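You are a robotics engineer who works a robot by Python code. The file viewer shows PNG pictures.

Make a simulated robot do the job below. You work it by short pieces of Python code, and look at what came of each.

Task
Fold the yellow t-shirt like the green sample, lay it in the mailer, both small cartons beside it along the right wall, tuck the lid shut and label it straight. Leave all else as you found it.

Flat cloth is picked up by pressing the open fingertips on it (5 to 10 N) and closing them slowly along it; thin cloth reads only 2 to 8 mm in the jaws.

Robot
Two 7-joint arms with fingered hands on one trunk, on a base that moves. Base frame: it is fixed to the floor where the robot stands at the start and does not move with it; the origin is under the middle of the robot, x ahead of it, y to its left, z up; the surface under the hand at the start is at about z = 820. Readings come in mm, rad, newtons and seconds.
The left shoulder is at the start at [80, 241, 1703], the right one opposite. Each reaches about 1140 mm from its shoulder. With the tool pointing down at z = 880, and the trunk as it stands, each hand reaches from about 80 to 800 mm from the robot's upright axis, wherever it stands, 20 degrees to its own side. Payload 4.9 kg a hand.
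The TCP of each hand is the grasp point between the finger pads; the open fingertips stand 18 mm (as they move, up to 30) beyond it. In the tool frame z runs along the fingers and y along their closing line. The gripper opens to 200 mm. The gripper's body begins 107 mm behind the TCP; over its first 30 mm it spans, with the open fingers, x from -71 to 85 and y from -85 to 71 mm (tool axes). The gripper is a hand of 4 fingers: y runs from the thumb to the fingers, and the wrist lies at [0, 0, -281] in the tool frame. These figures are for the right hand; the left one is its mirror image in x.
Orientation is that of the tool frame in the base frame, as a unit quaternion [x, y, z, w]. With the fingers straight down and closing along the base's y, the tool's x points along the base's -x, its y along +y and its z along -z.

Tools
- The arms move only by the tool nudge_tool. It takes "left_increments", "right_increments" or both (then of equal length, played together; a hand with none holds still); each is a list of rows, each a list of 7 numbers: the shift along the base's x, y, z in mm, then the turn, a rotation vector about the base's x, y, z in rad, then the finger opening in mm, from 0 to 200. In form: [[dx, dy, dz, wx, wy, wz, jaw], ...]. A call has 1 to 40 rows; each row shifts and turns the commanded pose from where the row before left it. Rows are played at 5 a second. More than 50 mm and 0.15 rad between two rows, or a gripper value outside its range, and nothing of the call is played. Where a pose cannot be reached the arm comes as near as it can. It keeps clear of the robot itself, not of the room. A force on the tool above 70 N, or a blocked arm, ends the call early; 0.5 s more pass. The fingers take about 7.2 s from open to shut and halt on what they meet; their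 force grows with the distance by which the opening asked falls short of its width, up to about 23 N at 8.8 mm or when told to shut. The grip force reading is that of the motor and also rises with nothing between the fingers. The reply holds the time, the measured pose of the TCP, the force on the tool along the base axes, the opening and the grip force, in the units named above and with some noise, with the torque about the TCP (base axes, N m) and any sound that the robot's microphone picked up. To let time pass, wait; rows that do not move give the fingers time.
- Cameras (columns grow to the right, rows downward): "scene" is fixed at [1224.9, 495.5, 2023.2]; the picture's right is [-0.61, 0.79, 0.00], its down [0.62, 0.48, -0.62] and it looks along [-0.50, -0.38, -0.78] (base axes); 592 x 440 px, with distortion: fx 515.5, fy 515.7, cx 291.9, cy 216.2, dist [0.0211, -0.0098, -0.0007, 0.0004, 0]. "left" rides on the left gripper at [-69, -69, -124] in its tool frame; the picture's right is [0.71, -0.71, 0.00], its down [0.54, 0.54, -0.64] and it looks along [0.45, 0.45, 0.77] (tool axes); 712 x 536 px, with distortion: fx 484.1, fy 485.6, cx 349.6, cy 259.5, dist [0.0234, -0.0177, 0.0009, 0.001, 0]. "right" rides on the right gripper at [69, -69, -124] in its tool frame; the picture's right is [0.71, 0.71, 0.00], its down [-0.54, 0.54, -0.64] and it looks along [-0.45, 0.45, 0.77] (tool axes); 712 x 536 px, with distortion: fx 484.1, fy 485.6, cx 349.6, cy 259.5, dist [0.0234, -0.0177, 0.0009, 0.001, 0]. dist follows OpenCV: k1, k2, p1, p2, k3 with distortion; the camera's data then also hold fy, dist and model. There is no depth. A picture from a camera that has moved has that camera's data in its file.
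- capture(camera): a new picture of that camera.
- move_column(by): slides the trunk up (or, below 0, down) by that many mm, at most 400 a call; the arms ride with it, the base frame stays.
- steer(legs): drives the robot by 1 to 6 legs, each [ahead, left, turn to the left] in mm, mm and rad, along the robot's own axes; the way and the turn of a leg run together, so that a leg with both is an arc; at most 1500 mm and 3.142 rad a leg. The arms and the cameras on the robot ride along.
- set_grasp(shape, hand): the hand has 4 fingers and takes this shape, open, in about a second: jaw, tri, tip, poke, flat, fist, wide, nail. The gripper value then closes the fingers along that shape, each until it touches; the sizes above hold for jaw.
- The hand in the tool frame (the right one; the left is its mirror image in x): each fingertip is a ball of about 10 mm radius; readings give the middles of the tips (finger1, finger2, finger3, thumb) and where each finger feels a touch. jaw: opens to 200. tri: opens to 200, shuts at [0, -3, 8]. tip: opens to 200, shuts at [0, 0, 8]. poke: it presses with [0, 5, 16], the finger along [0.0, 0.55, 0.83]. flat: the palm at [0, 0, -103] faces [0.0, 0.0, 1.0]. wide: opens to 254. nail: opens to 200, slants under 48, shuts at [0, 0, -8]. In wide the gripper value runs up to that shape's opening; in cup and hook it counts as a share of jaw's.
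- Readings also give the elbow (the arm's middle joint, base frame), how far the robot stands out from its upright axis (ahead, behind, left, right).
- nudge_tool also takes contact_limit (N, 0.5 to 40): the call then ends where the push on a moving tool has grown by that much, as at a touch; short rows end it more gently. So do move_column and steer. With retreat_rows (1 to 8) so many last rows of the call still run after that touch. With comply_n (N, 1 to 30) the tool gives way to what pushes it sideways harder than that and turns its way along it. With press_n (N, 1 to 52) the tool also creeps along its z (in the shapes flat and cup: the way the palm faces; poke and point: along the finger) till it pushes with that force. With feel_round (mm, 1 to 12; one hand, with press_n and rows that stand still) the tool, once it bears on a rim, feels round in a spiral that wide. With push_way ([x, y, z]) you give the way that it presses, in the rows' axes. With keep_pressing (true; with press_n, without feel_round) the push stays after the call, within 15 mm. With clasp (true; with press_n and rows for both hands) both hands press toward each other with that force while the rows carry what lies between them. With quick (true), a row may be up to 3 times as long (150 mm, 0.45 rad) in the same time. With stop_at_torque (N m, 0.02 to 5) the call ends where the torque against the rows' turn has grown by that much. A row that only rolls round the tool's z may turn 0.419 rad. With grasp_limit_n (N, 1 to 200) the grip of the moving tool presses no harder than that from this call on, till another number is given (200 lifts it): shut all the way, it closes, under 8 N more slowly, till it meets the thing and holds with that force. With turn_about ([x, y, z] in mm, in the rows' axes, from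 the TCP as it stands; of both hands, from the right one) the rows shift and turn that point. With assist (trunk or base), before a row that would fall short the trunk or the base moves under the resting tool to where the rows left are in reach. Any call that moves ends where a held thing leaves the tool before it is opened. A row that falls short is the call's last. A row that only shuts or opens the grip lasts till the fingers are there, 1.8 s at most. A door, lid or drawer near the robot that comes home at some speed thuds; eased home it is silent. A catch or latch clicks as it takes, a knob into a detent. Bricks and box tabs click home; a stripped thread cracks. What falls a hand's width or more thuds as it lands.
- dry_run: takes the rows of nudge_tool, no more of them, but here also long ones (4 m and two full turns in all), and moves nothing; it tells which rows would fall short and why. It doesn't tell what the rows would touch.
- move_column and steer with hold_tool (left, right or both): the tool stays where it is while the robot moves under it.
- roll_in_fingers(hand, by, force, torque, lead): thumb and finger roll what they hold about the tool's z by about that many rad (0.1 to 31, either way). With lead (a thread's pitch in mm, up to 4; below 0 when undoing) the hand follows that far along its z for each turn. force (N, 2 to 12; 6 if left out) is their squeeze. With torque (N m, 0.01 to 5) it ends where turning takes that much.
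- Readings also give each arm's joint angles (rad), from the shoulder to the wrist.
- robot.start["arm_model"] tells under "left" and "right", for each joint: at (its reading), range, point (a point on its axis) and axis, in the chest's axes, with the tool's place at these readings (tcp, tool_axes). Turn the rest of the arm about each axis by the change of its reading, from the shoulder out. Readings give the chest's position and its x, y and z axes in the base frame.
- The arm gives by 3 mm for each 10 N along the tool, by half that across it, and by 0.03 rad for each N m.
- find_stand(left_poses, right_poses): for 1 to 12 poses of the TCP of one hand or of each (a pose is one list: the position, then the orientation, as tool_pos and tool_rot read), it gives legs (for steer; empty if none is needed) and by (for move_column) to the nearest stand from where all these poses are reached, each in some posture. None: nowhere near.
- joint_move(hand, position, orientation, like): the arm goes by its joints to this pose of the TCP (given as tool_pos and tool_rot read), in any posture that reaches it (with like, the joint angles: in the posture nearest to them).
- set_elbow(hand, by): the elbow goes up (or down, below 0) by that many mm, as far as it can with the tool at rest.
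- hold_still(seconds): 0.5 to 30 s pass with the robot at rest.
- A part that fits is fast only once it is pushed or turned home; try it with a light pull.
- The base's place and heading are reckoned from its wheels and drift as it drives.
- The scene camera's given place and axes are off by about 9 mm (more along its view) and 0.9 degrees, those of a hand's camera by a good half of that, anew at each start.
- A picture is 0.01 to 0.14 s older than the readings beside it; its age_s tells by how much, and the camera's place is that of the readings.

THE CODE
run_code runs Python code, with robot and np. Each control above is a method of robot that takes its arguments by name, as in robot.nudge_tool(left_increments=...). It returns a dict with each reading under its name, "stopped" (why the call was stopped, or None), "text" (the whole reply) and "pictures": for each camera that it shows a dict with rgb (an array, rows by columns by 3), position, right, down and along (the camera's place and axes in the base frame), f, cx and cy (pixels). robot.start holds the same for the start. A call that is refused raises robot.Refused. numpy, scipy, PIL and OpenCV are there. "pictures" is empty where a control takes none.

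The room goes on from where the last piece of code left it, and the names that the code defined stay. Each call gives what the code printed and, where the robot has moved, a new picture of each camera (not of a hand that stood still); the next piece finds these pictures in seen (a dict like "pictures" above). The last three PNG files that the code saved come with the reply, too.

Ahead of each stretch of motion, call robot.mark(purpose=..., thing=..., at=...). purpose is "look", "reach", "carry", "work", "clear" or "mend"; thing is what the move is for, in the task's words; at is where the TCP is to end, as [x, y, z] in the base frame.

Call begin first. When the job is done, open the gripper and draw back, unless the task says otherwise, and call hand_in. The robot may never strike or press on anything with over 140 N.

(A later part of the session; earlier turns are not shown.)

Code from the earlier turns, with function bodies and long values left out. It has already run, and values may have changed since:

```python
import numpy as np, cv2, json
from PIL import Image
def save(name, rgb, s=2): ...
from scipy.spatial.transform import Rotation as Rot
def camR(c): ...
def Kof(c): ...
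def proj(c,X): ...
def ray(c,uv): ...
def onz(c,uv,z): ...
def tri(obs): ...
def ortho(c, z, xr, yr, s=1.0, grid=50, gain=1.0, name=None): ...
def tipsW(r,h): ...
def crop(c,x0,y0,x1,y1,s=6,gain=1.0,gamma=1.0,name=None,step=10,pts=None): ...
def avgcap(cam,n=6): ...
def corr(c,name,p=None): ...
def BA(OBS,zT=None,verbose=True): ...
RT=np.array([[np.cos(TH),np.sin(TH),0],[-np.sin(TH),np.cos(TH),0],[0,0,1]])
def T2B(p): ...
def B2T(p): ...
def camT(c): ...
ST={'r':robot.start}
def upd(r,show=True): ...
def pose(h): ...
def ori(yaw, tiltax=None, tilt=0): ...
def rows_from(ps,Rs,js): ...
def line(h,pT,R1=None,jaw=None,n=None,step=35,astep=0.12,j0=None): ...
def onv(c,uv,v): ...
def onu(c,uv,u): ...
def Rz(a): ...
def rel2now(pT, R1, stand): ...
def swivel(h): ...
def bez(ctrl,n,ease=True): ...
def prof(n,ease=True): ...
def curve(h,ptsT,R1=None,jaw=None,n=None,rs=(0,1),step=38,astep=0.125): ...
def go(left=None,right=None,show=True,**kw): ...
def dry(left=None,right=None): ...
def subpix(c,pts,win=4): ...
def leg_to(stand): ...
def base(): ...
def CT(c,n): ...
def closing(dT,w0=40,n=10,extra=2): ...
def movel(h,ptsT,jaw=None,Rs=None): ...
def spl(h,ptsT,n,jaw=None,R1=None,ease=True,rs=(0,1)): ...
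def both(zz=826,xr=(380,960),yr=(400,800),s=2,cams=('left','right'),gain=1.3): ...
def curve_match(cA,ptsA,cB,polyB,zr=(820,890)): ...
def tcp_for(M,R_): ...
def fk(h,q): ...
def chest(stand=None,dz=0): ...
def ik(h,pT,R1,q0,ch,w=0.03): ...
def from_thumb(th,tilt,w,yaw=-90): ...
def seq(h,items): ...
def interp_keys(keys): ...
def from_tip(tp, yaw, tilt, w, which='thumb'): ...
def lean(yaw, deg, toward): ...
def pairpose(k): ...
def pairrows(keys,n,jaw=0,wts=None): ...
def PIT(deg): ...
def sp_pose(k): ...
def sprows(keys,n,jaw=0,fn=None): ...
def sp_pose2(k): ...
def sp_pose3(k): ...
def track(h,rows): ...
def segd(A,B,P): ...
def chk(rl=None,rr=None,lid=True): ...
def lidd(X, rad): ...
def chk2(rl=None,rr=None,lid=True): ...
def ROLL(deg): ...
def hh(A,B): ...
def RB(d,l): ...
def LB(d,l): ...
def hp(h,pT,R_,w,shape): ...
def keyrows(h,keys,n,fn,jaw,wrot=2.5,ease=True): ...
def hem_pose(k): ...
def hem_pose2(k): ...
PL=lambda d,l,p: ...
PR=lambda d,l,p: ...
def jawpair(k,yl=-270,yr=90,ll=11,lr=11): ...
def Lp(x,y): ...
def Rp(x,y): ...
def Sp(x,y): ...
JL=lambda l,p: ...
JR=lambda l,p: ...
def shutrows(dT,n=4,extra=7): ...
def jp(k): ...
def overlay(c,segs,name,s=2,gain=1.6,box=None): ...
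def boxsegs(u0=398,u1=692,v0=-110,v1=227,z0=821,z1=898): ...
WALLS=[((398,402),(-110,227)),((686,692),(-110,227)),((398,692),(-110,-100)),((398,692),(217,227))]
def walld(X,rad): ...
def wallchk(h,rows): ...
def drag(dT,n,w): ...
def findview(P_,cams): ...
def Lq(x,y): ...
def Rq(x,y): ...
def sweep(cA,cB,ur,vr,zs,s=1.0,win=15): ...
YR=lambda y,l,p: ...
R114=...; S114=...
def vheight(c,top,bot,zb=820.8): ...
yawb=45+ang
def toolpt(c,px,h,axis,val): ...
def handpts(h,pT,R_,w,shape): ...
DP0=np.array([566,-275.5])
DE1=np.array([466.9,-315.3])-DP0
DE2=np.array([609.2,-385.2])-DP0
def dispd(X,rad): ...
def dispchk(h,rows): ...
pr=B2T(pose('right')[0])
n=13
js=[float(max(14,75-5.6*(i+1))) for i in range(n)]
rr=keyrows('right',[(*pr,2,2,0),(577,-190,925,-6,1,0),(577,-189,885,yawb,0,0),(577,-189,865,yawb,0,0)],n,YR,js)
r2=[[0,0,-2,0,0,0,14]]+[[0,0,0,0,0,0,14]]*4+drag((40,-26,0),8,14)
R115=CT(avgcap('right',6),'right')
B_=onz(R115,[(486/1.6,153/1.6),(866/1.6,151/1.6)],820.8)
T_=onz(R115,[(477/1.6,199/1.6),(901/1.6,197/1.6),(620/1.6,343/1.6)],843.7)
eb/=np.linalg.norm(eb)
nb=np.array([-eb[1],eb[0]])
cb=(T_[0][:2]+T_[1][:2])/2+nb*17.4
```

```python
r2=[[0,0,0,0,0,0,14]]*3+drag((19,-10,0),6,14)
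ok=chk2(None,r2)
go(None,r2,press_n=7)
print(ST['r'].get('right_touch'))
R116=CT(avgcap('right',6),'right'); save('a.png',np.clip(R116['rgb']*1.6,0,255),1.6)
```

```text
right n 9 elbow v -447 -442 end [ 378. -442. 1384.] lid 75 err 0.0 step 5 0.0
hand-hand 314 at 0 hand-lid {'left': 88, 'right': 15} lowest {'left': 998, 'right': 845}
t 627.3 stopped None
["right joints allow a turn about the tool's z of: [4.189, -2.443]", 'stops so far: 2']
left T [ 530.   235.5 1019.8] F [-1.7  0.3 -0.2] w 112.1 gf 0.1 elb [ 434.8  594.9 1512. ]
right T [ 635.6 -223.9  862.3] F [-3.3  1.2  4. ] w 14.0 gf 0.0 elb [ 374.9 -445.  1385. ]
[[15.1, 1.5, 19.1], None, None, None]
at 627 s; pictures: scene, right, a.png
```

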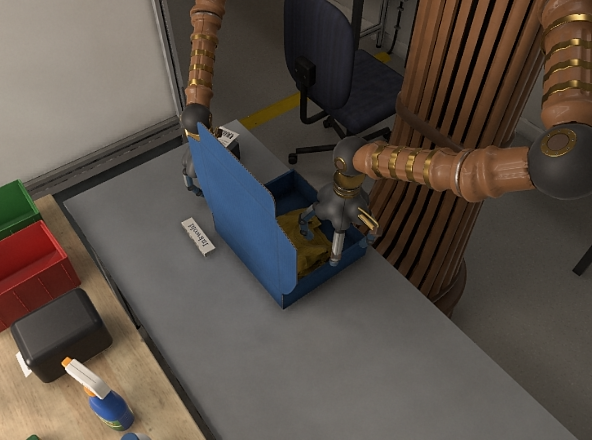

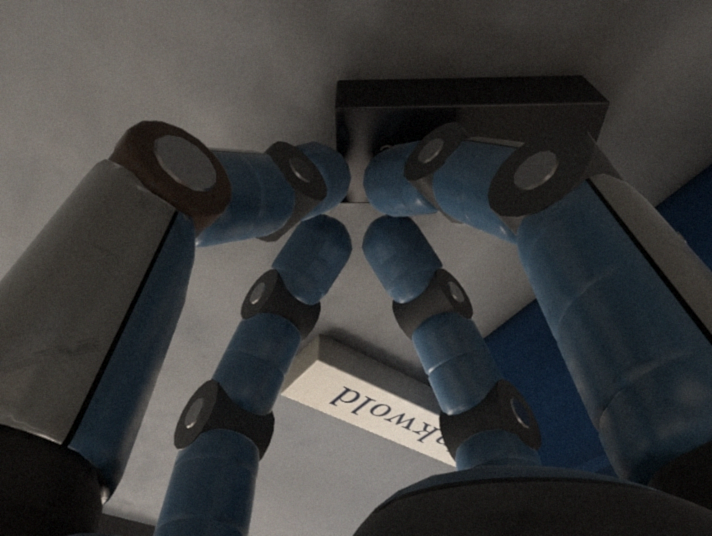

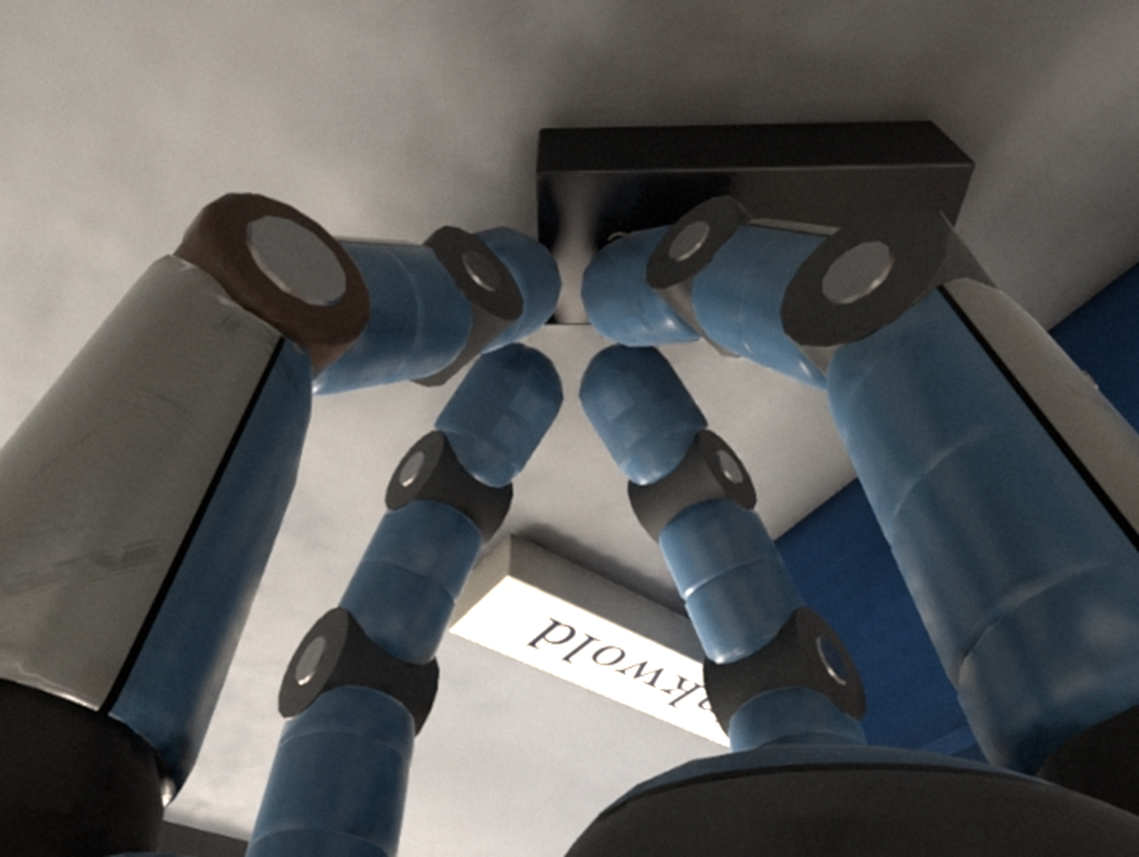

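```python
B_=onz(R116,[(540/1.6,129/1.6),(931/1.6,121/1.6)],820.8); T_=onz(R116,[(537/1.6,171/1.6),(974/1.6,163/1.6),(570/1.6,323/1.6)],843.7); print(B_,T_)
eb=(T_[0]-T_[1])[:2]; eb/=np.linalg.norm(eb); nb=np.array([-eb[1],eb[0]]); cb=(T_[0][:2]+T_[1][:2])/2+nb*17.3; angb=np.degrees(np.arctan2(eb[1],eb[0])); print(cb,angb)
for dy in (0,5):
 for s_ in (0,5,10):
  for sn in (0,3):
    P_=cb+s_*eb+sn*nb; A=handpts('right',np.array([*P_,843.]),YR(45+angb+dy,0,0),68,'jaw'); print(dy,s_,sn,np.round(P_),round(walld(*A)),round(dispd(*A)),round(lidd(*A)))
```

```text
[[ 612.  -248.5  820.8]
 [ 563.8 -181.1  820.8]] [[ 611.8 -248.7  843.7]
 [ 563.8 -181.4  843.7]
 [ 636.4 -223.7  843.7]]
[ 601.8846559  -205.00448019] -54.50260892583657
0 0 0 [ 602. -205.] 6 8 31
0 0 3 [ 604. -203.] 5 11 28
0 5 0 [ 605. -209.] 10 9 32
0 5 3 [ 607. -207.] 9 12 29
0 10 0 [ 608. -213.] 15 10 32
0 10 3 [ 610. -211.] 13 13 29
5 0 0 [ 602. -205.] 6 14 28
5 0 3 [ 604. -203.] 4 17 25
5 5 0 [ 605. -209.] 10 15 29
5 5 3 [ 607. -207.] 8 18 26
5 10 0 [ 608. -213.] 14 16 30
5 10 3 [ 610. -211.] 12 19 27
at 627 s; pictures: none, as the robot has not moved
```

```python
yawb=45+angb; P_=cb+5*eb; pr=B2T(pose('right')[0])
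n=10; js=[float(min(68,14+5.6*(i+1))) for i in range(n)]
Rg=YR(yawb,0,0)
rr=keyrows('right',[(*pr,-10.8,0,0),(pr[0]-3,pr[1]+1,872,-10.5,0,0),(P_[0]+8,P_[1]-4,874,yawb,0,0),(*P_,868,yawb,0,0)],n,YR,js)
rr+=[[0,0,-d,0,0,0,68] for d in (3,7,8,5,3)]
ok=chk2(None,rr) and wallchk('right',rr)>4 and dispchk('right',rr)>4
if ok:
    robot.mark(purpose='reach',thing='small black carton',at=list(map(float,T2B((*P_,842)))))
    go(None,rr)
    R117=CT(avgcap('right',4),'right'); save('a.png',np.clip(R117['rgb']*1.6,0,255),1.6)
```

```text
right n 15 elbow v -454 -442 end [ 367. -442. 1370.] lid 75 err 0.0 step 8 0.005
hand-hand 307 at 9 hand-lid {'left': 88, 'right': 15} lowest {'left': 998, 'right': 824}
right wall gap 11 at 11 end 11
right dispenser gap 9 at 12
t 630.7 stopped None
["right joints allow a turn about the tool's z of: [4.189, -2.618]", 'stops so far: 2']
left T [ 530.   235.3 1019.9] F [-2.4  0.7 -0.6] w 112.1 gf 0.0 elb [ 434.8  594.9 1512. ]
right T [ 605.3 -210.5  838.9] F [-0.2  0.8 -0.8] w 67.6 gf 0.0 elb [ 362. -443. 1368.]
at 631 s; pictures: scene, right, a.png
```

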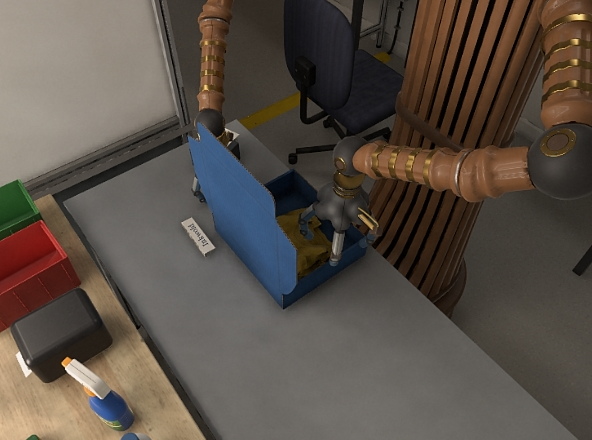

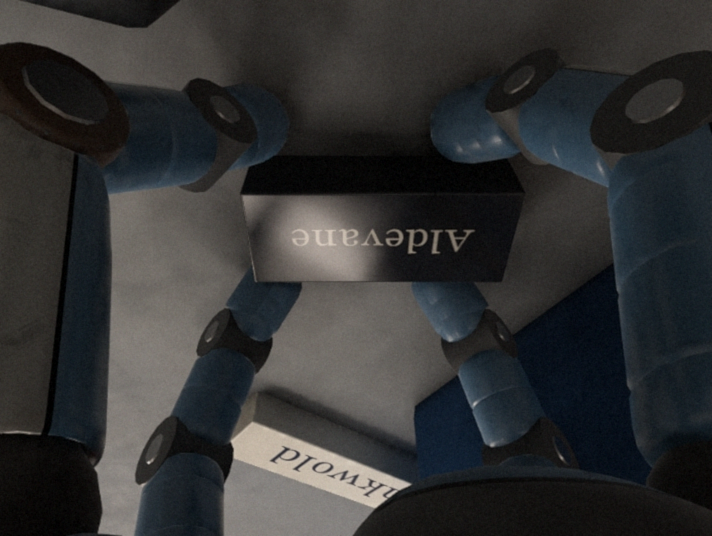

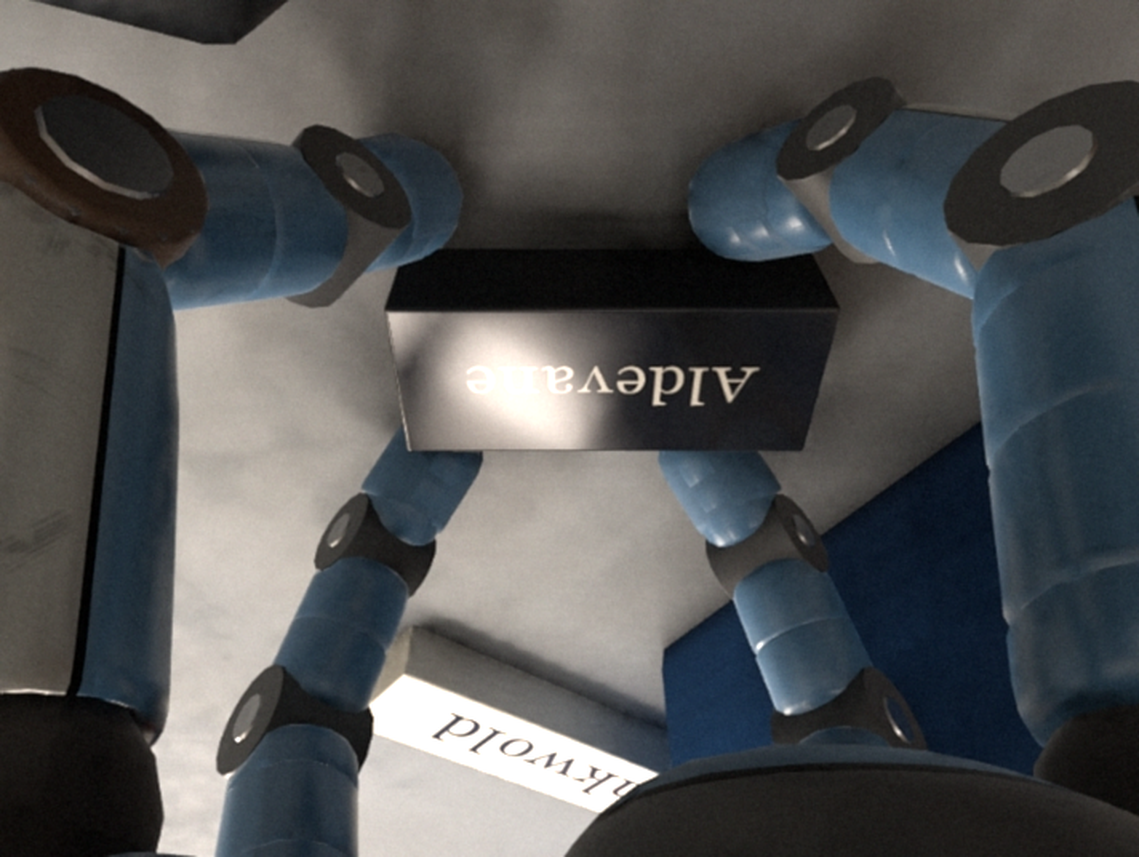

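```python
Rg=lean(yawb,5,nb); pg=np.r_[cb+5*eb,836.0]-(Rg.apply([0,0,8]))@RT
rr=curve('right',[pg],R1=Rg,jaw=66,n=2)+[[0,0,0,0,0,0,0]]*3
ok=chk2(None,rr[:2]) and wallchk('right',rr[:2])>3 and dispchk('right',rr[:2])>3
if ok:
    go(None,rr,grasp_limit_n=9)
    print(ST['r'].get('right_touch'),ST['r']['right_fingertips'])
    R118=CT(avgcap('right',4),'right'); save('a.png',np.clip(R118['rgb']*1.6,0,255),1.6)
```

```text
right n 2 elbow v -433 -425 end [ 384. -425. 1370.] lid 73 err 0.0 step 3 0.042
hand-hand 306 at 1 hand-lid {'left': 88, 'right': 13} lowest {'left': 998, 'right': 822}
right wall gap 9 at 1 end 9
right dispenser gap 11 at 0
t 632.8 stopped None
["right joints allow a turn about the tool's z of: [4.189, -2.618]", 'stops so far: 2']
left T [ 530.1  235.3 1019.8] F [-3.3  0.2 -0.5] w 112.1 gf 0.1 elb [ 434.8  594.9 1512. ]
right T [ 605.3 -208.4  843.3] F [ 2.1  1.1 -3.7] w 53.8 gf 9.3 elb [ 381.9 -427.8 1374. ]
[[28.1, 3.0, 6.4], [2.8, 27.6, 7.1], [-29.3, -2.9, 7.1], [-5.0, -28.6, 6.3]] [[33.7, -2.1, 7.4], [-2.4, 33.4, 6.3], [-34.8, 2.2, 6.6], [0.5, -33.2, 6.8]]
at 633 s; pictures: scene, right, a.png
```

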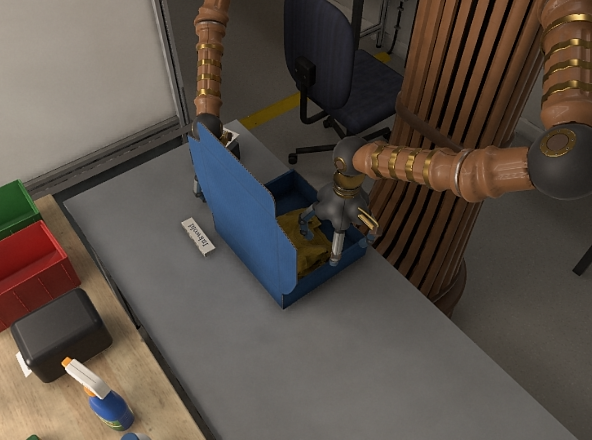

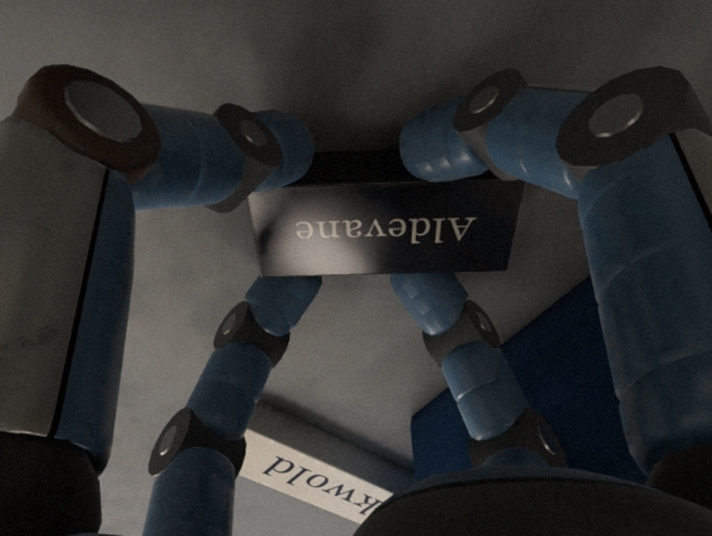

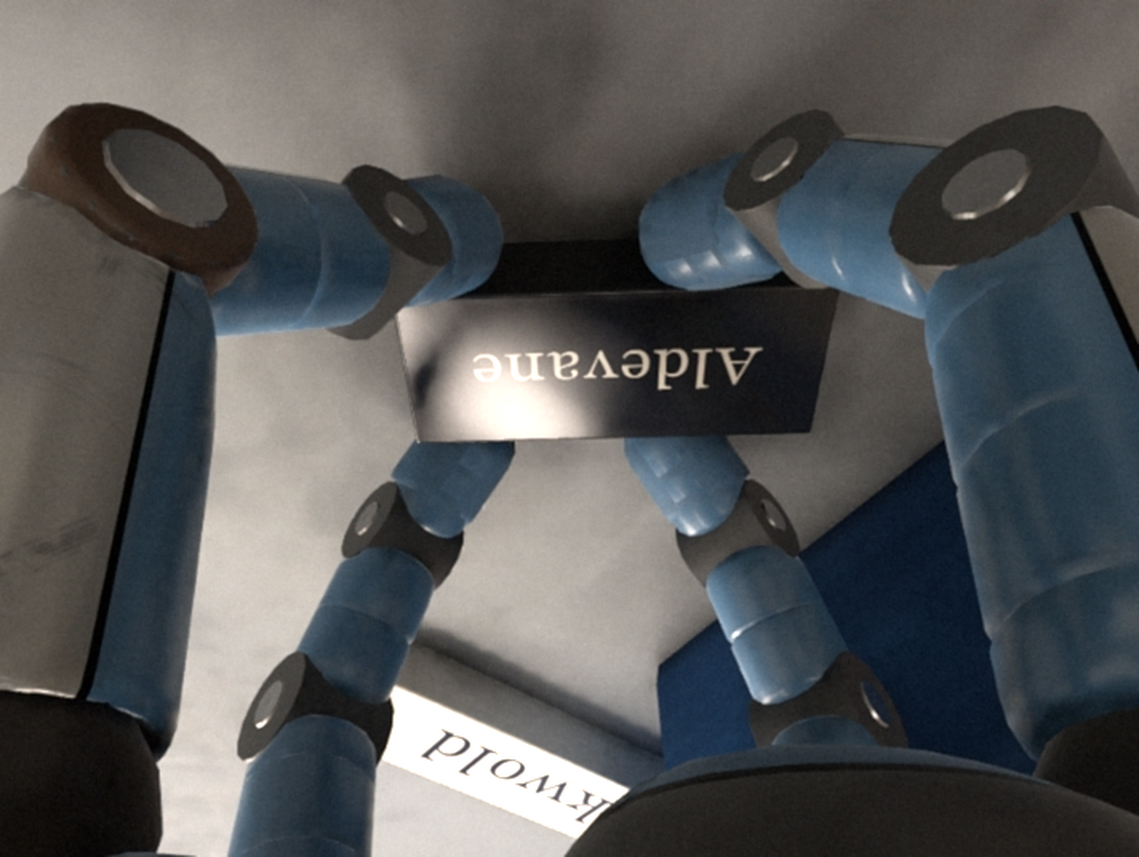

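```python
T_=onz(R118,[(417/1.6,442/1.6),(810/1.6,431/1.6),(837/1.6,288/1.6)],843.7); print(T_)
e_=(T_[0]-T_[1]); e_/=np.linalg.norm(e_); n_=np.array([-e_[1],e_[0],0]); c_=(T_[0]+T_[1])/2-n_*17.3; print(c_,np.degrees(np.arctan2(e_[1],e_[0])))
def boxcorners(c,e,n,Lh,Wh,z0,z1): return np.array([[*(c[:2]+a*Lh*e[:2]+b*Wh*n[:2]),z] for a in (1,-1) for b in (1,-1) for z in (z0,z1)])
p,R_=pose('right'); INH=R_.inv().apply(np.array([T2B(x) for x in boxcorners(c_,e_,n_,41.5,17.3,820.8,843.7)])-p)
def held(pT,R_): return np.array(pT)+R_.apply(INH)@RT
yawp=yawb-np.degrees(np.arctan2(e_[1],e_[0])); print(yawp)
IN=lambda y,l,p: PIT(p)*lean(y,l,(0,1))
for l in (22,25,28,31):
    R_=IN(yawp,l,0); Hc=held((0,0,0),R_); zt=824-Hc[:,2].min()
    for v_ in (-70,-66,-62,-58):
        A=handpts('right',np.array([606,v_,zt]),R_,60,'jaw'); 
        print(l,v_,'z',round(zt,1),'wall',round(min(walld(*handpts('right',np.array([606,v_,zt+dz]),R_,60,'jaw')) for dz in (0,15,30,45)),1),'lid',round(lidd(*A)),'lowest',round((A[0][:,2]-A[1]).min(),1),'carton v',np.round([v_+Hc[:,1].min(),v_+Hc[:,1].max()]),'low edge v',round(v_+Hc[Hc[:,2].argmin(),1]))
```

```text
[[ 639.3 -224.9  843.7]
 [ 587.7 -159.1  843.7]
 [ 561.5 -179.5  843.7]]
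[ 599.88664795 -202.6755162   843.7       ] -51.89665174932818
42.39404282349161
22 -70 z 850.5 wall -11.0 lid 17 lowest 822.0 carton v [-94. -54.] low edge v -61
22 -66 z 850.5 wall -11.0 lid 17 lowest 822.0 carton v [-90. -50.] low edge v -57
22 -62 z 850.5 wall -8.3 lid 17 lowest 822.0 carton v [-86. -46.] low edge v -53
22 -58 z 850.5 wall -4.3 lid 17 lowest 822.0 carton v [-82. -42.] low edge v -49
25 -70 z 850.9 wall -11.0 lid 17 lowest 821.2 carton v [-95. -54.] low edge v -62
25 -66 z 850.9 wall -11.0 lid 17 lowest 821.2 carton v [-91. -50.] low edge v -58
25 -62 z 850.9 wall -7.0 lid 17 lowest 821.2 carton v [-87. -46.] low edge v -54
25 -58 z 850.9 wall -3.0 lid 17 lowest 821.2 carton v [-83. -42.] low edge v -50
28 -70 z 851.3 wall -11.0 lid 17 lowest 820.4 carton v [-96. -54.] low edge v -64
28 -66 z 851.3 wall -9.6 lid 17 lowest 820.4 carton v [-92. -50.] low edge v -60
28 -62 z 851.3 wall -5.6 lid 17 lowest 820.4 carton v [-88. -46.] low edge v -56
28 -58 z 851.3 wall -1.6 lid 17 lowest 820.4 carton v [-84. -42.] low edge v -52
31 -70 z 851.6 wall -11.0 lid 17 lowest 819.5 carton v [-96. -55.] low edge v -65
31 -66 z 851.6 wall -8.1 lid 17 lowest 819.5 carton v [-92. -51.] low edge v -61
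31 -62 z 851.6 wall -4.1 lid 17 lowest 819.5 carton v [-88. -47.] low edge v -57
31 -58 z 851.6 wall -0.1 lid 17 lowest 819.5 carton v [-84. -43.] low edge v -53
at 633 s; pictures: none, as the robot has not moved
```

```python
p0T=B2T(pose('right')[0]); R0_=pose('right')[1]; R1_=IN(yawp+0.8,29,0)
rr=spl('right',[(603,-207,885),(598,-185,940),(598,-115,958),(605,-58,935)],17,jaw=0,R1=R1_,rs=(0.2,0.92))
def heldchk(rows):
    p,R_=pose('right'); out=[]
    for x in rows:
        p=p+np.array(x[:3]); R_=Rot.from_rotvec(x[3:6])*R_
        Hc=held(B2T(p),R_); Hc=np.vstack([Hc,(Hc[:4]+Hc[4:])/2]); out.append(round(min(walld(Hc,0),dispd(Hc,0),lidd(Hc,0))))
    print('held gap',min(out),int(np.argmin(out))); return min(out)
def w_(rows,w): return [r_[:6]+[w] for r_ in rows]
ok=chk2(None,w_(rr,48)) and wallchk('right',w_(rr,48))>1 and dispchk('right',w_(rr,48))>4 and heldchk(rr)>8
if ok:
    robot.mark(purpose='carry',thing='small black carton',at=list(map(float,T2B((605,-57,852)))))
    go(None,rr)
    R119=CT(avgcap('right',6),'right'); overlay(R119,boxsegs(402,686,-100,217,823),'a.png',s=2,gain=2.0)
```

```text
right n 17 elbow v -446 -236 end [ 509. -236. 1434.] lid 69 err 0.0 step 16 0.09
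hand-hand 55 at 16 hand-lid {'left': 88, 'right': 6} lowest {'left': 998, 'right': 830}
right wall gap 14 at 0 end 35
right dispenser gap 17 at 0
held gap 29 15
t 637.3 stopped None
["right joints allow a turn about the tool's z of: [4.712, -2.094]", 'stops so far: 2']
left T [ 530.3  236.3 1019.7] F [-2.   1.8  0.2] w 112.1 gf 0.0 elb [ 434.6  595.8 1512. ]
right T [605.2 -58.1 935.9] F [-0.8 -0.2 -4.7] w 54.9 gf 9.6 elb [ 508.3 -238.9 1436. ]
at 637 s; pictures: scene, right, a.png
```

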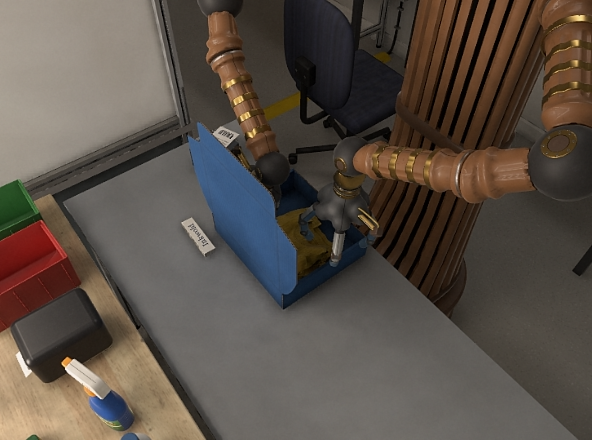

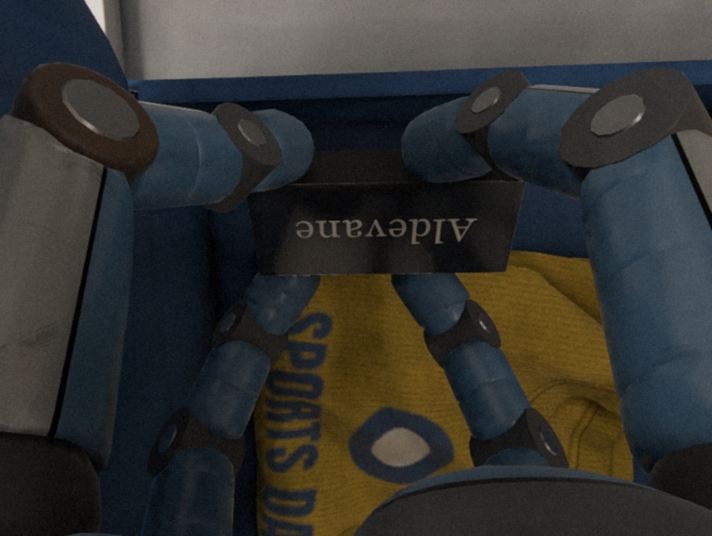

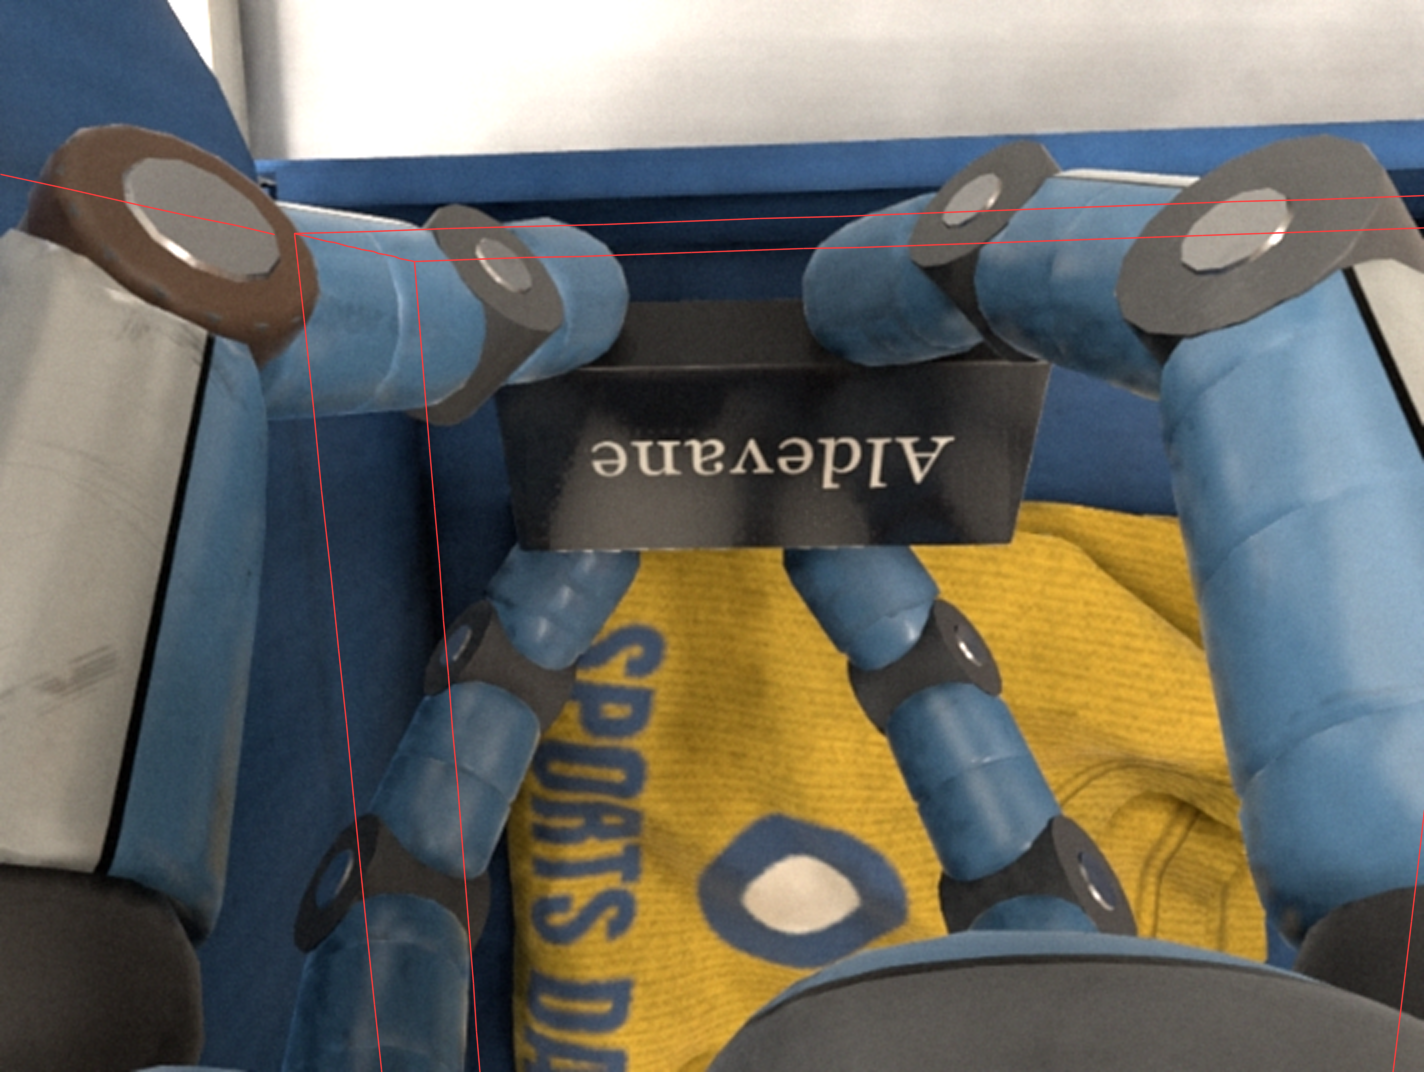

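```python
print(R119['position'])
print('outer',onz(R119,[(150,79.5),(356,71),(700,60.5)],898).tolist()); print('inner',onz(R119,[(150,101),(356,97),(700,84)],898).tolist()); print('floor',onz(R119,[(356,126)],823).tolist())
print('shirt edge',onz(R119,[(515,251),(585,258)],828).tolist())
crop(R119,280,55,440,160,s=7,gain=3.0,name='a.png',step=10);
```

```text
[ 604.93588677  -79.28550814 1091.20505475]
outer [[683.3, -113.4, 898.0], [604.9, -113.9, 898.0], [477.9, -113.2, 898.0]]
inner [[684.2, -105.6, 898.0], [605.1, -104.6, 898.0], [477.0, -104.9, 898.0]]
floor [[605.6, -99.7, 823.0]]
shirt edge [[520.4, -30.6, 828.0], [482.5, -25.8, 828.0]]
at 637 s; pictures: a.png
```

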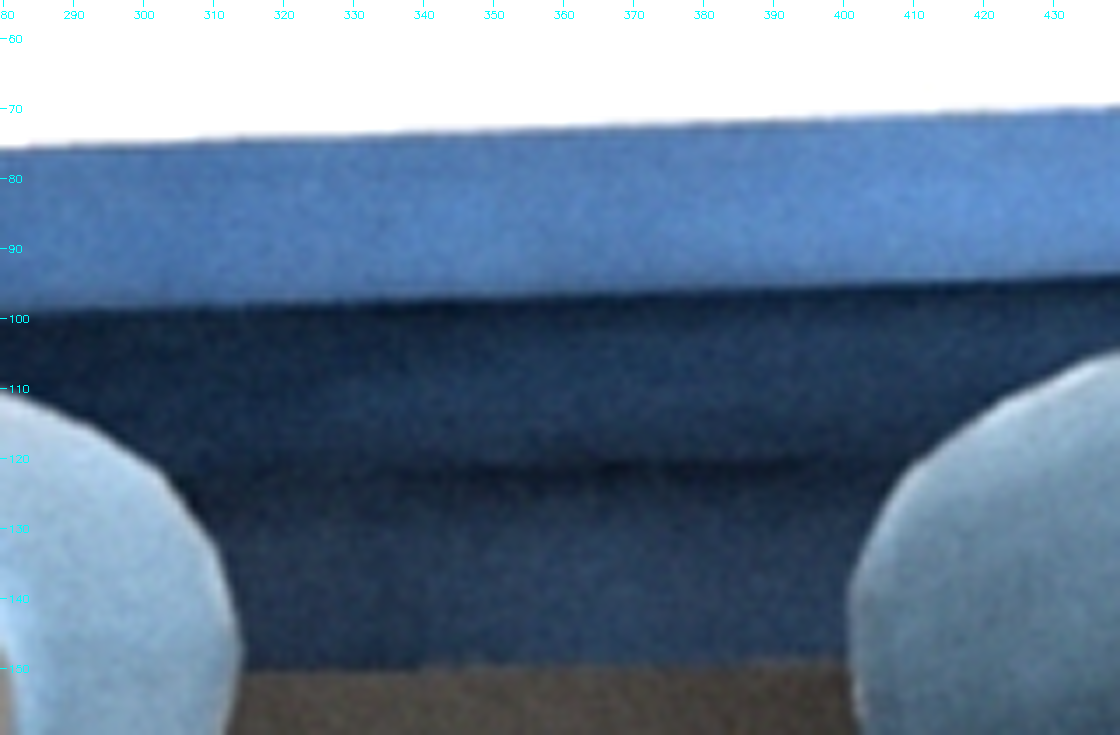

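```python
WALLS[2]=((398,692),(-113.5,-104))
rr=spl('right',[(605,-60,900),(605,-60.5,853.5)],9,jaw=0)
ok=chk2(None,w_(rr,48)) and wallchk('right',w_(rr,56))>-1
if ok:
    go(None,rr)
    if ST['r']['stopped'] is None and abs(ST['r']['right_force'][2])<9:
        R120=CT(avgcap('right',3),'right')
        robot.mark(purpose='clear',thing='small black carton',at=list(map(float,T2B((600,-58,935)))))
        go(None,[[0,0,0,0,0,0,58]]*2)
        print(ST['r'].get('right_touch'))
        R121=CT(avgcap('right',3),'right')
        Image.fromarray(np.clip(np.hstack([R120['rgb'],R121['rgb']])*2.2,0,255).astype(np.uint8)).save('a.png')
```

```text
right n 9 elbow v -234 -203 end [ 489. -203. 1382.] lid 84 err 0.0 step 11 0.0
hand-hand 35 at 8 hand-lid {'left': 88, 'right': 21} lowest {'left': 998, 'right': 824}
right wall gap 2 at 6 end 2
t 639.6 stopped None
["right joints allow a turn about the tool's z of: [4.538, -2.094]", 'stops so far: 2']
left T [ 530.   236.4 1019.7] F [-2.5  1.8 -0.1] w 112.1 gf 0.0 elb [ 434.8  594.9 1513. ]
right T [604.5 -59.7 853.4] F [-1.2 -1.4 -1.3] w 51.7 gf 9.2 elb [ 486.  -207.3 1383. ]
t 641.0 stopped None
["right joints allow a turn about the tool's z of: [4.538, -2.094]", 'stops so far: 2']
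left T [ 530.1  236.5 1019.6] F [-2.4  1.9 -0.1] w 112.1 gf 0.1 elb [ 434.8  594.9 1513. ]
right T [604.9 -60.2 853.7] F [-1.  -1.2 -0.4] w 58.5 gf 0.1 elb [ 486.3 -208.3 1383. ]
[None, [-0.1, 34.9, 14.1], [-36.1, 2.0, 17.1], [-5.9, -33.1, 8.1]]
at 641 s; pictures: scene, right, a.png
```

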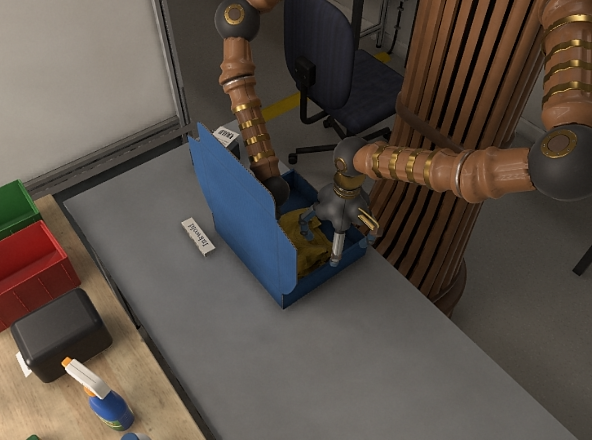

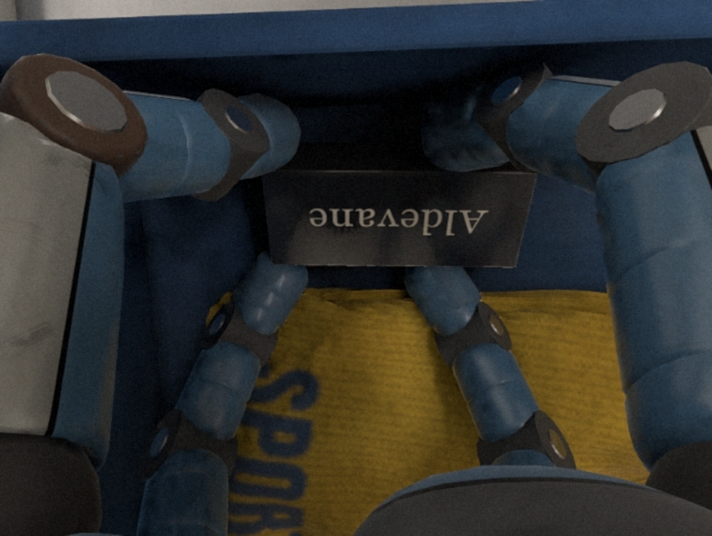

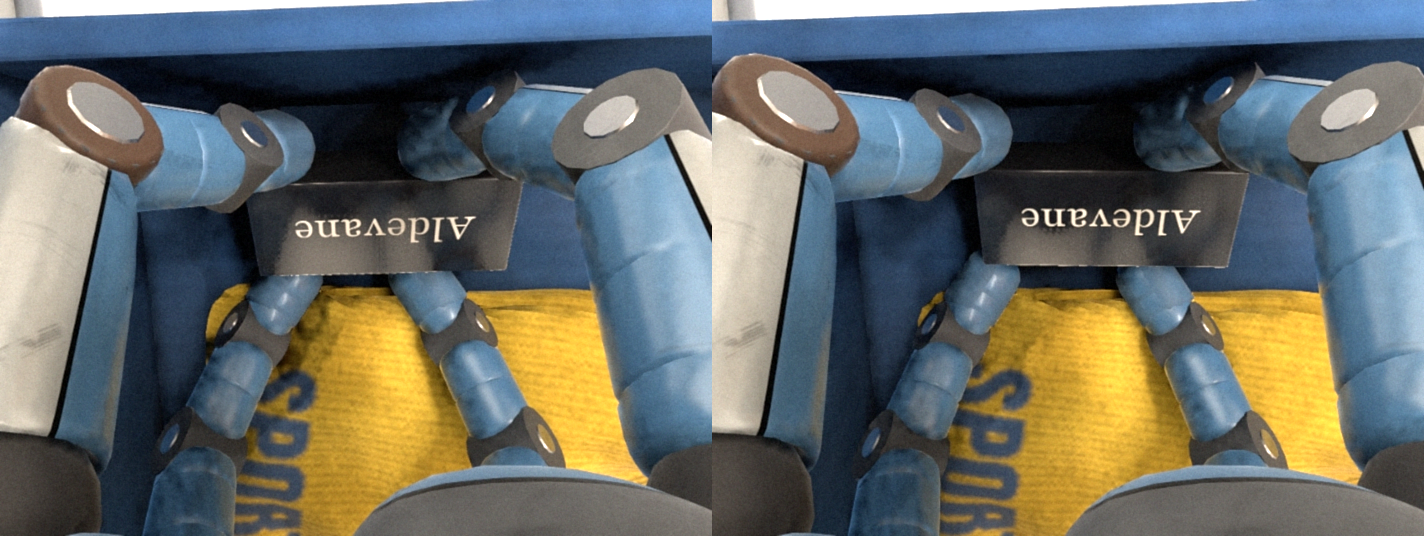

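```python
rr=spl('right',[(604.5,-60,880),(602,-59,915),(590,-62,955)],11,jaw=58,R1=IN(yawp+0.8,22,0),rs=(0.65,1))
ok=chk2(None,rr) and wallchk('right',rr)>-1
if ok:
    go(None,rr)
    R122=CT(avgcap('right',6),'right'); save('a.png',np.clip(R122['rgb']*2.2,0,255),1.6)
def orthou(c,u,vr,zr,s=3,gain=1.6,grid=20,flip=False):
    vs=np.arange(vr[1],vr[0],-1/s); zs=np.arange(zr[1],zr[0],-1/s); Zg,Vg=np.meshgrid(zs,vs,indexing='ij')
    uv=proj(c,np.stack([np.full(Zg.size,u),Vg.ravel(),Zg.ravel()],1)).reshape(*Zg.shape,2).astype(np.float32)
    im=cv2.remap(np.clip(np.asarray(c['rgb'])*gain,0,255).astype(np.uint8),uv[...,0],uv[...,1],cv2.INTER_CUBIC); ov=im.copy()
    for z in range(int(np.ceil(zr[0]/grid)*grid),int(zr[1])+1,grid): cv2.line(ov,(0,int((zr[1]-z)*s)),(im.shape[1],int((zr[1]-z)*s)),(255,255,255),1)
    for v in range(int(np.ceil(vr[0]/grid)*grid),int(vr[1])+1,grid): cv2.line(ov,(int((vr[1]-v)*s),0),(int((vr[1]-v)*s),im.shape[0]),(255,255,255),1)
    im=cv2.addWeighted(ov,.25,im,.75,0)
    for z in range(int(np.ceil(zr[0]/grid)*grid),int(zr[1])+1,grid): cv2.putText(im,str(z),(2,int((zr[1]-z)*s)-2),0,0.4,(0,255,255),1)
    for v in range(int(np.ceil(vr[0]/grid)*grid),int(vr[1])+1,grid): cv2.putText(im,str(v),(int((vr[1]-v)*s)+2,12),0,0.4,(0,255,255),1)
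    return im
Image.fromarray(np.hstack([orthou(c,691,(-200,-80),(860,1060),s=4,gain=1.8) for c in (R114,R119,S114)])).save('o.png')
```

```text
right n 11 elbow v -288 -207 end [ 504. -288. 1450.] lid 85 err 0.0 step 11 0.037
hand-hand 38 at 0 hand-lid {'left': 88, 'right': 19} lowest {'left': 998, 'right': 828}
right wall gap 2 at 0 end 51
t 643.7 stopped None
["right joints allow a turn about the tool's z of: [4.712, -2.094]", 'stops so far: 2']
left T [ 530.2  236.2 1019.7] F [-2.8  1.4  0.8] w 112.1 gf 0.0 elb [ 434.8  594.9 1513. ]
right T [589.9 -61.9 954.3] F [-1.  -1.3 -4. ] w 57.2 gf 0.1 elb [ 503.3 -289.6 1454.1]
at 644 s; pictures: scene, right, a.png, o.png
```

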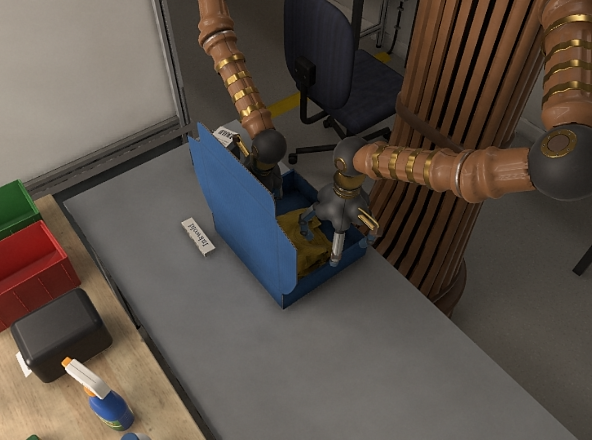

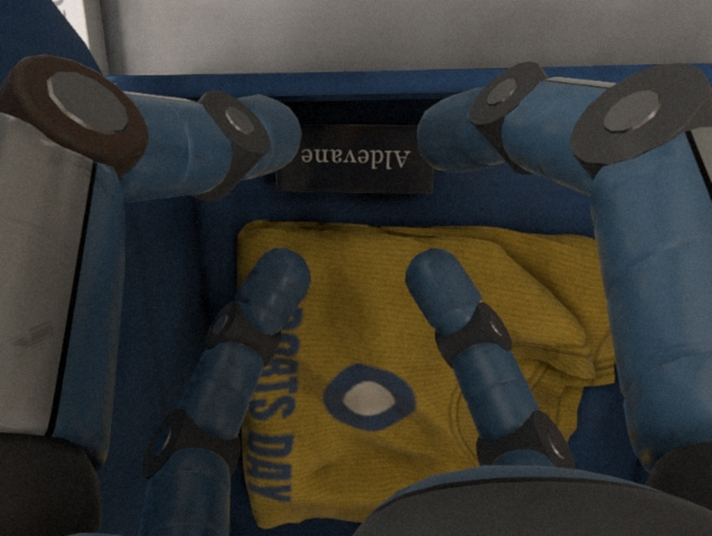

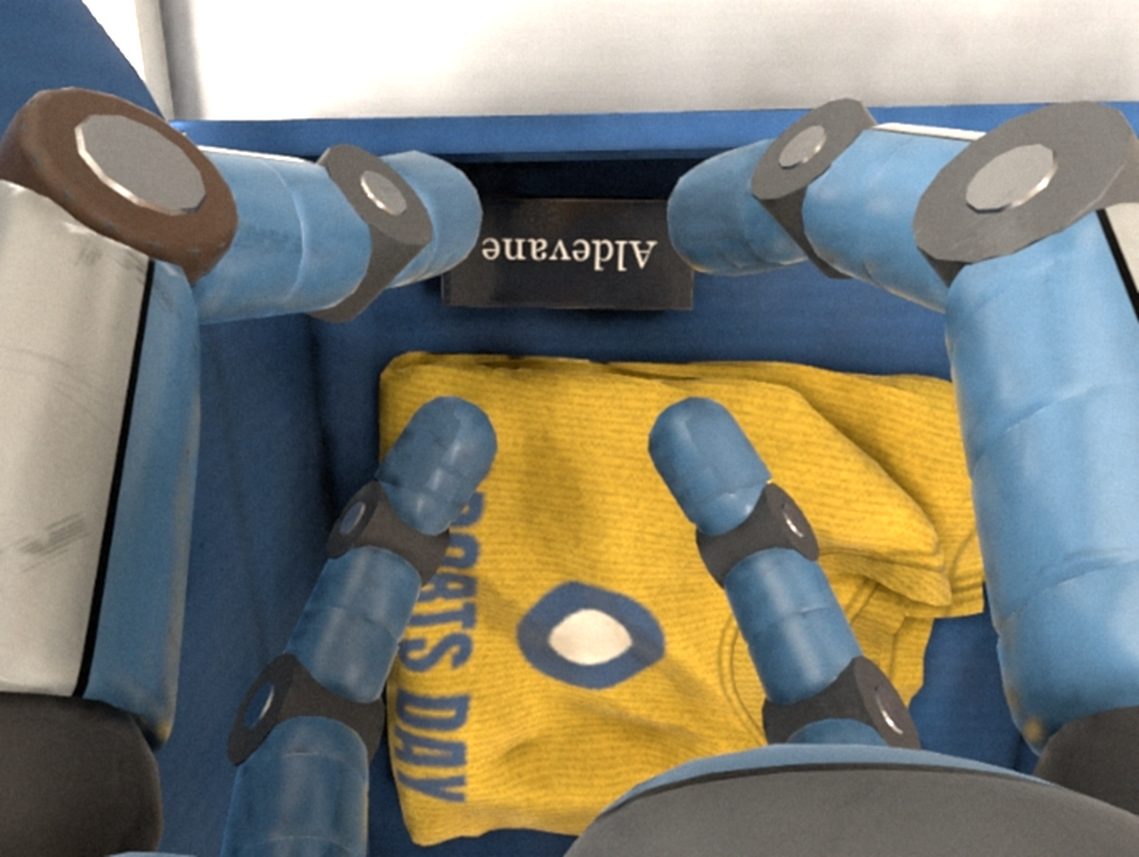

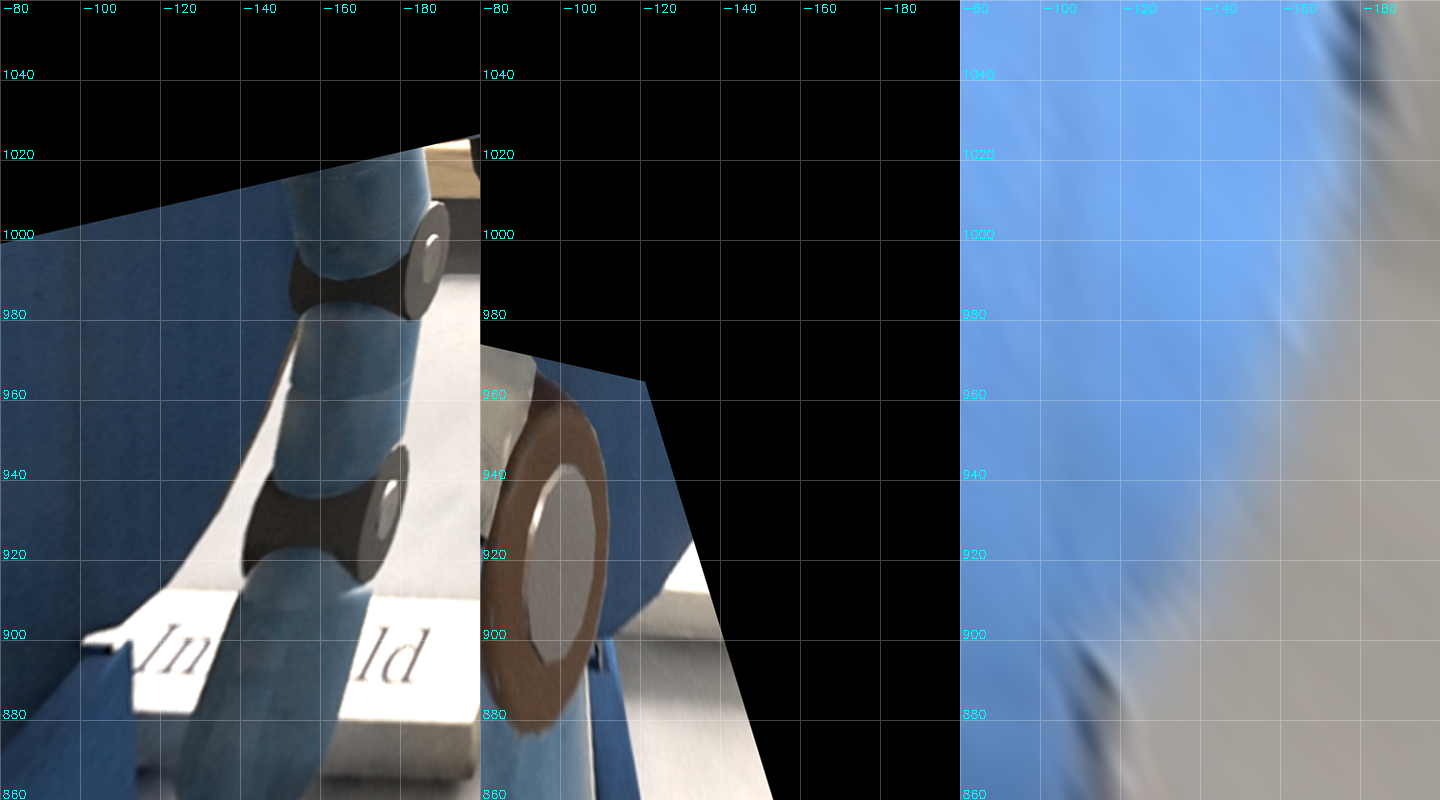

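```python
print('black',onz(R122,[(443/1.6,305/1.6),(693/1.6,309/1.6),(560/1.6,198/1.6)],846).tolist())
print('shirt far-left corner',onz(R122,[(420/1.6,845/1.6)],840).tolist(),'far-right',onz(R122,[(385/1.6,365/1.6)],838).tolist())
FLAPZ=[902,913,933,958,980,1020,1060,1165]; FLAPV=[-112,-127,-141,-153,-163,-174,-178,-178]
_z=np.arange(900,1166,4.); _P=[(696,v,z) for z in _z for v in np.arange(-100,np.interp(z,FLAPZ,FLAPV),-4.)]+[(696,np.interp(z,FLAPZ,FLAPV),z) for z in _z]
from scipy.spatial import cKDTree
FT=cKDTree(np.array(_P))
def lidd(X,rad):
    d=FT.query(X)[0]
    for v0,v1,z0,z1 in ((-105,220,820,1255),(220,288,915,1160)):
        dv=np.maximum(0,np.maximum(v0-X[:,1],X[:,1]-v1)); dz=np.maximum(0,np.maximum(z0-X[:,2],X[:,2]-z1))
        d=np.minimum(d,np.sqrt((X[:,0]-692)**2+dv**2+dz**2))
    return (d-rad).min()
def armlid(h,pT,R_,ch=None):
    q=np.array(ST['r'][h+'_joint angles'])
    for it in range(4): q,e,E,W=ik(h,np.array(pT,float),R_,q,ch or chest())
    X=np.linspace(E,W,30); return e,np.round(E),round(lidd(X,np.zeros(30))),np.round(q,1)
for nm,R_,tool_tip in [('vertical p-5',YR(-45,0,-5),1),('vertical p-3',YR(-45,0,-3),1),('lean50',YR(-45,50,0),-1),('lean55',YR(-45,55,0),-1)]:
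    tips=np.array([[37,0,8],[0,37,8],[-37,0,8],[0,-37,8]]); Tw=R_.apply(tips)@RT; idx=np.argsort(tool_tip*Tw[:,1])[-2:]
    pT=np.array([745.5,-173,832.5])-Tw[idx].mean(0); A=handpts('right',pT,R_,64,'jaw')
    print(nm,np.round(pT),'tips z',np.round(pT[2]+Tw[:,2],1),'lid',round(lidd(*A)),'wall',round(walld(*A)),'low',round((A[0][:,2]-A[1]).min(),1),armlid('right',pT,R_))
```

```text
black [[634.5, -56.5, 846.0], [550.2, -54.0, 846.0], [594.4, -90.6, 846.0]]
shirt far-left corner [[660.7, 182.4, 840.0]] far-right [[658.0, -33.9, 838.0]]
vertical p-5 [ 746. -199.  840.] tips z [834.8 830.2 830.2 834.8] lid 2 wall 20 low 819.9 (0.0, array([ 448., -306., 1358.]), 44, array([ 0.5,  1. , -1.9,  0.8,  1.4, -1.1, -0.4]))
vertical p-3 [ 746. -199.  840.] tips z [833.9 831.1 831.1 833.9] lid -3 wall 20 low 820.9 (0.0, array([ 442., -320., 1357.]), 43, array([ 0.5,  1. , -1.9,  0.8,  1.3, -1. , -0.3]))
lean50 [ 746. -162.  858.] tips z [872.6 872.6 832.5 832.5] lid 10 wall 21 low 819.8 (15.3, array([ 428., -272., 1317.]), 173, array([ 0.4,  0.8, -1.3,  0.2,  2. , -1.3, -1.4]))
lean55 [ 746. -165.  859.] tips z [875.4 875.4 832.5 832.5] lid 15 wall 26 low 818.9 (27.2, array([ 422., -278., 1312.]), 185, array([ 0.5,  0.8, -1.3,  0.2,  2.1, -1.3, -1.5]))
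at 644 s; pictures: none, as the robot has not moved
```

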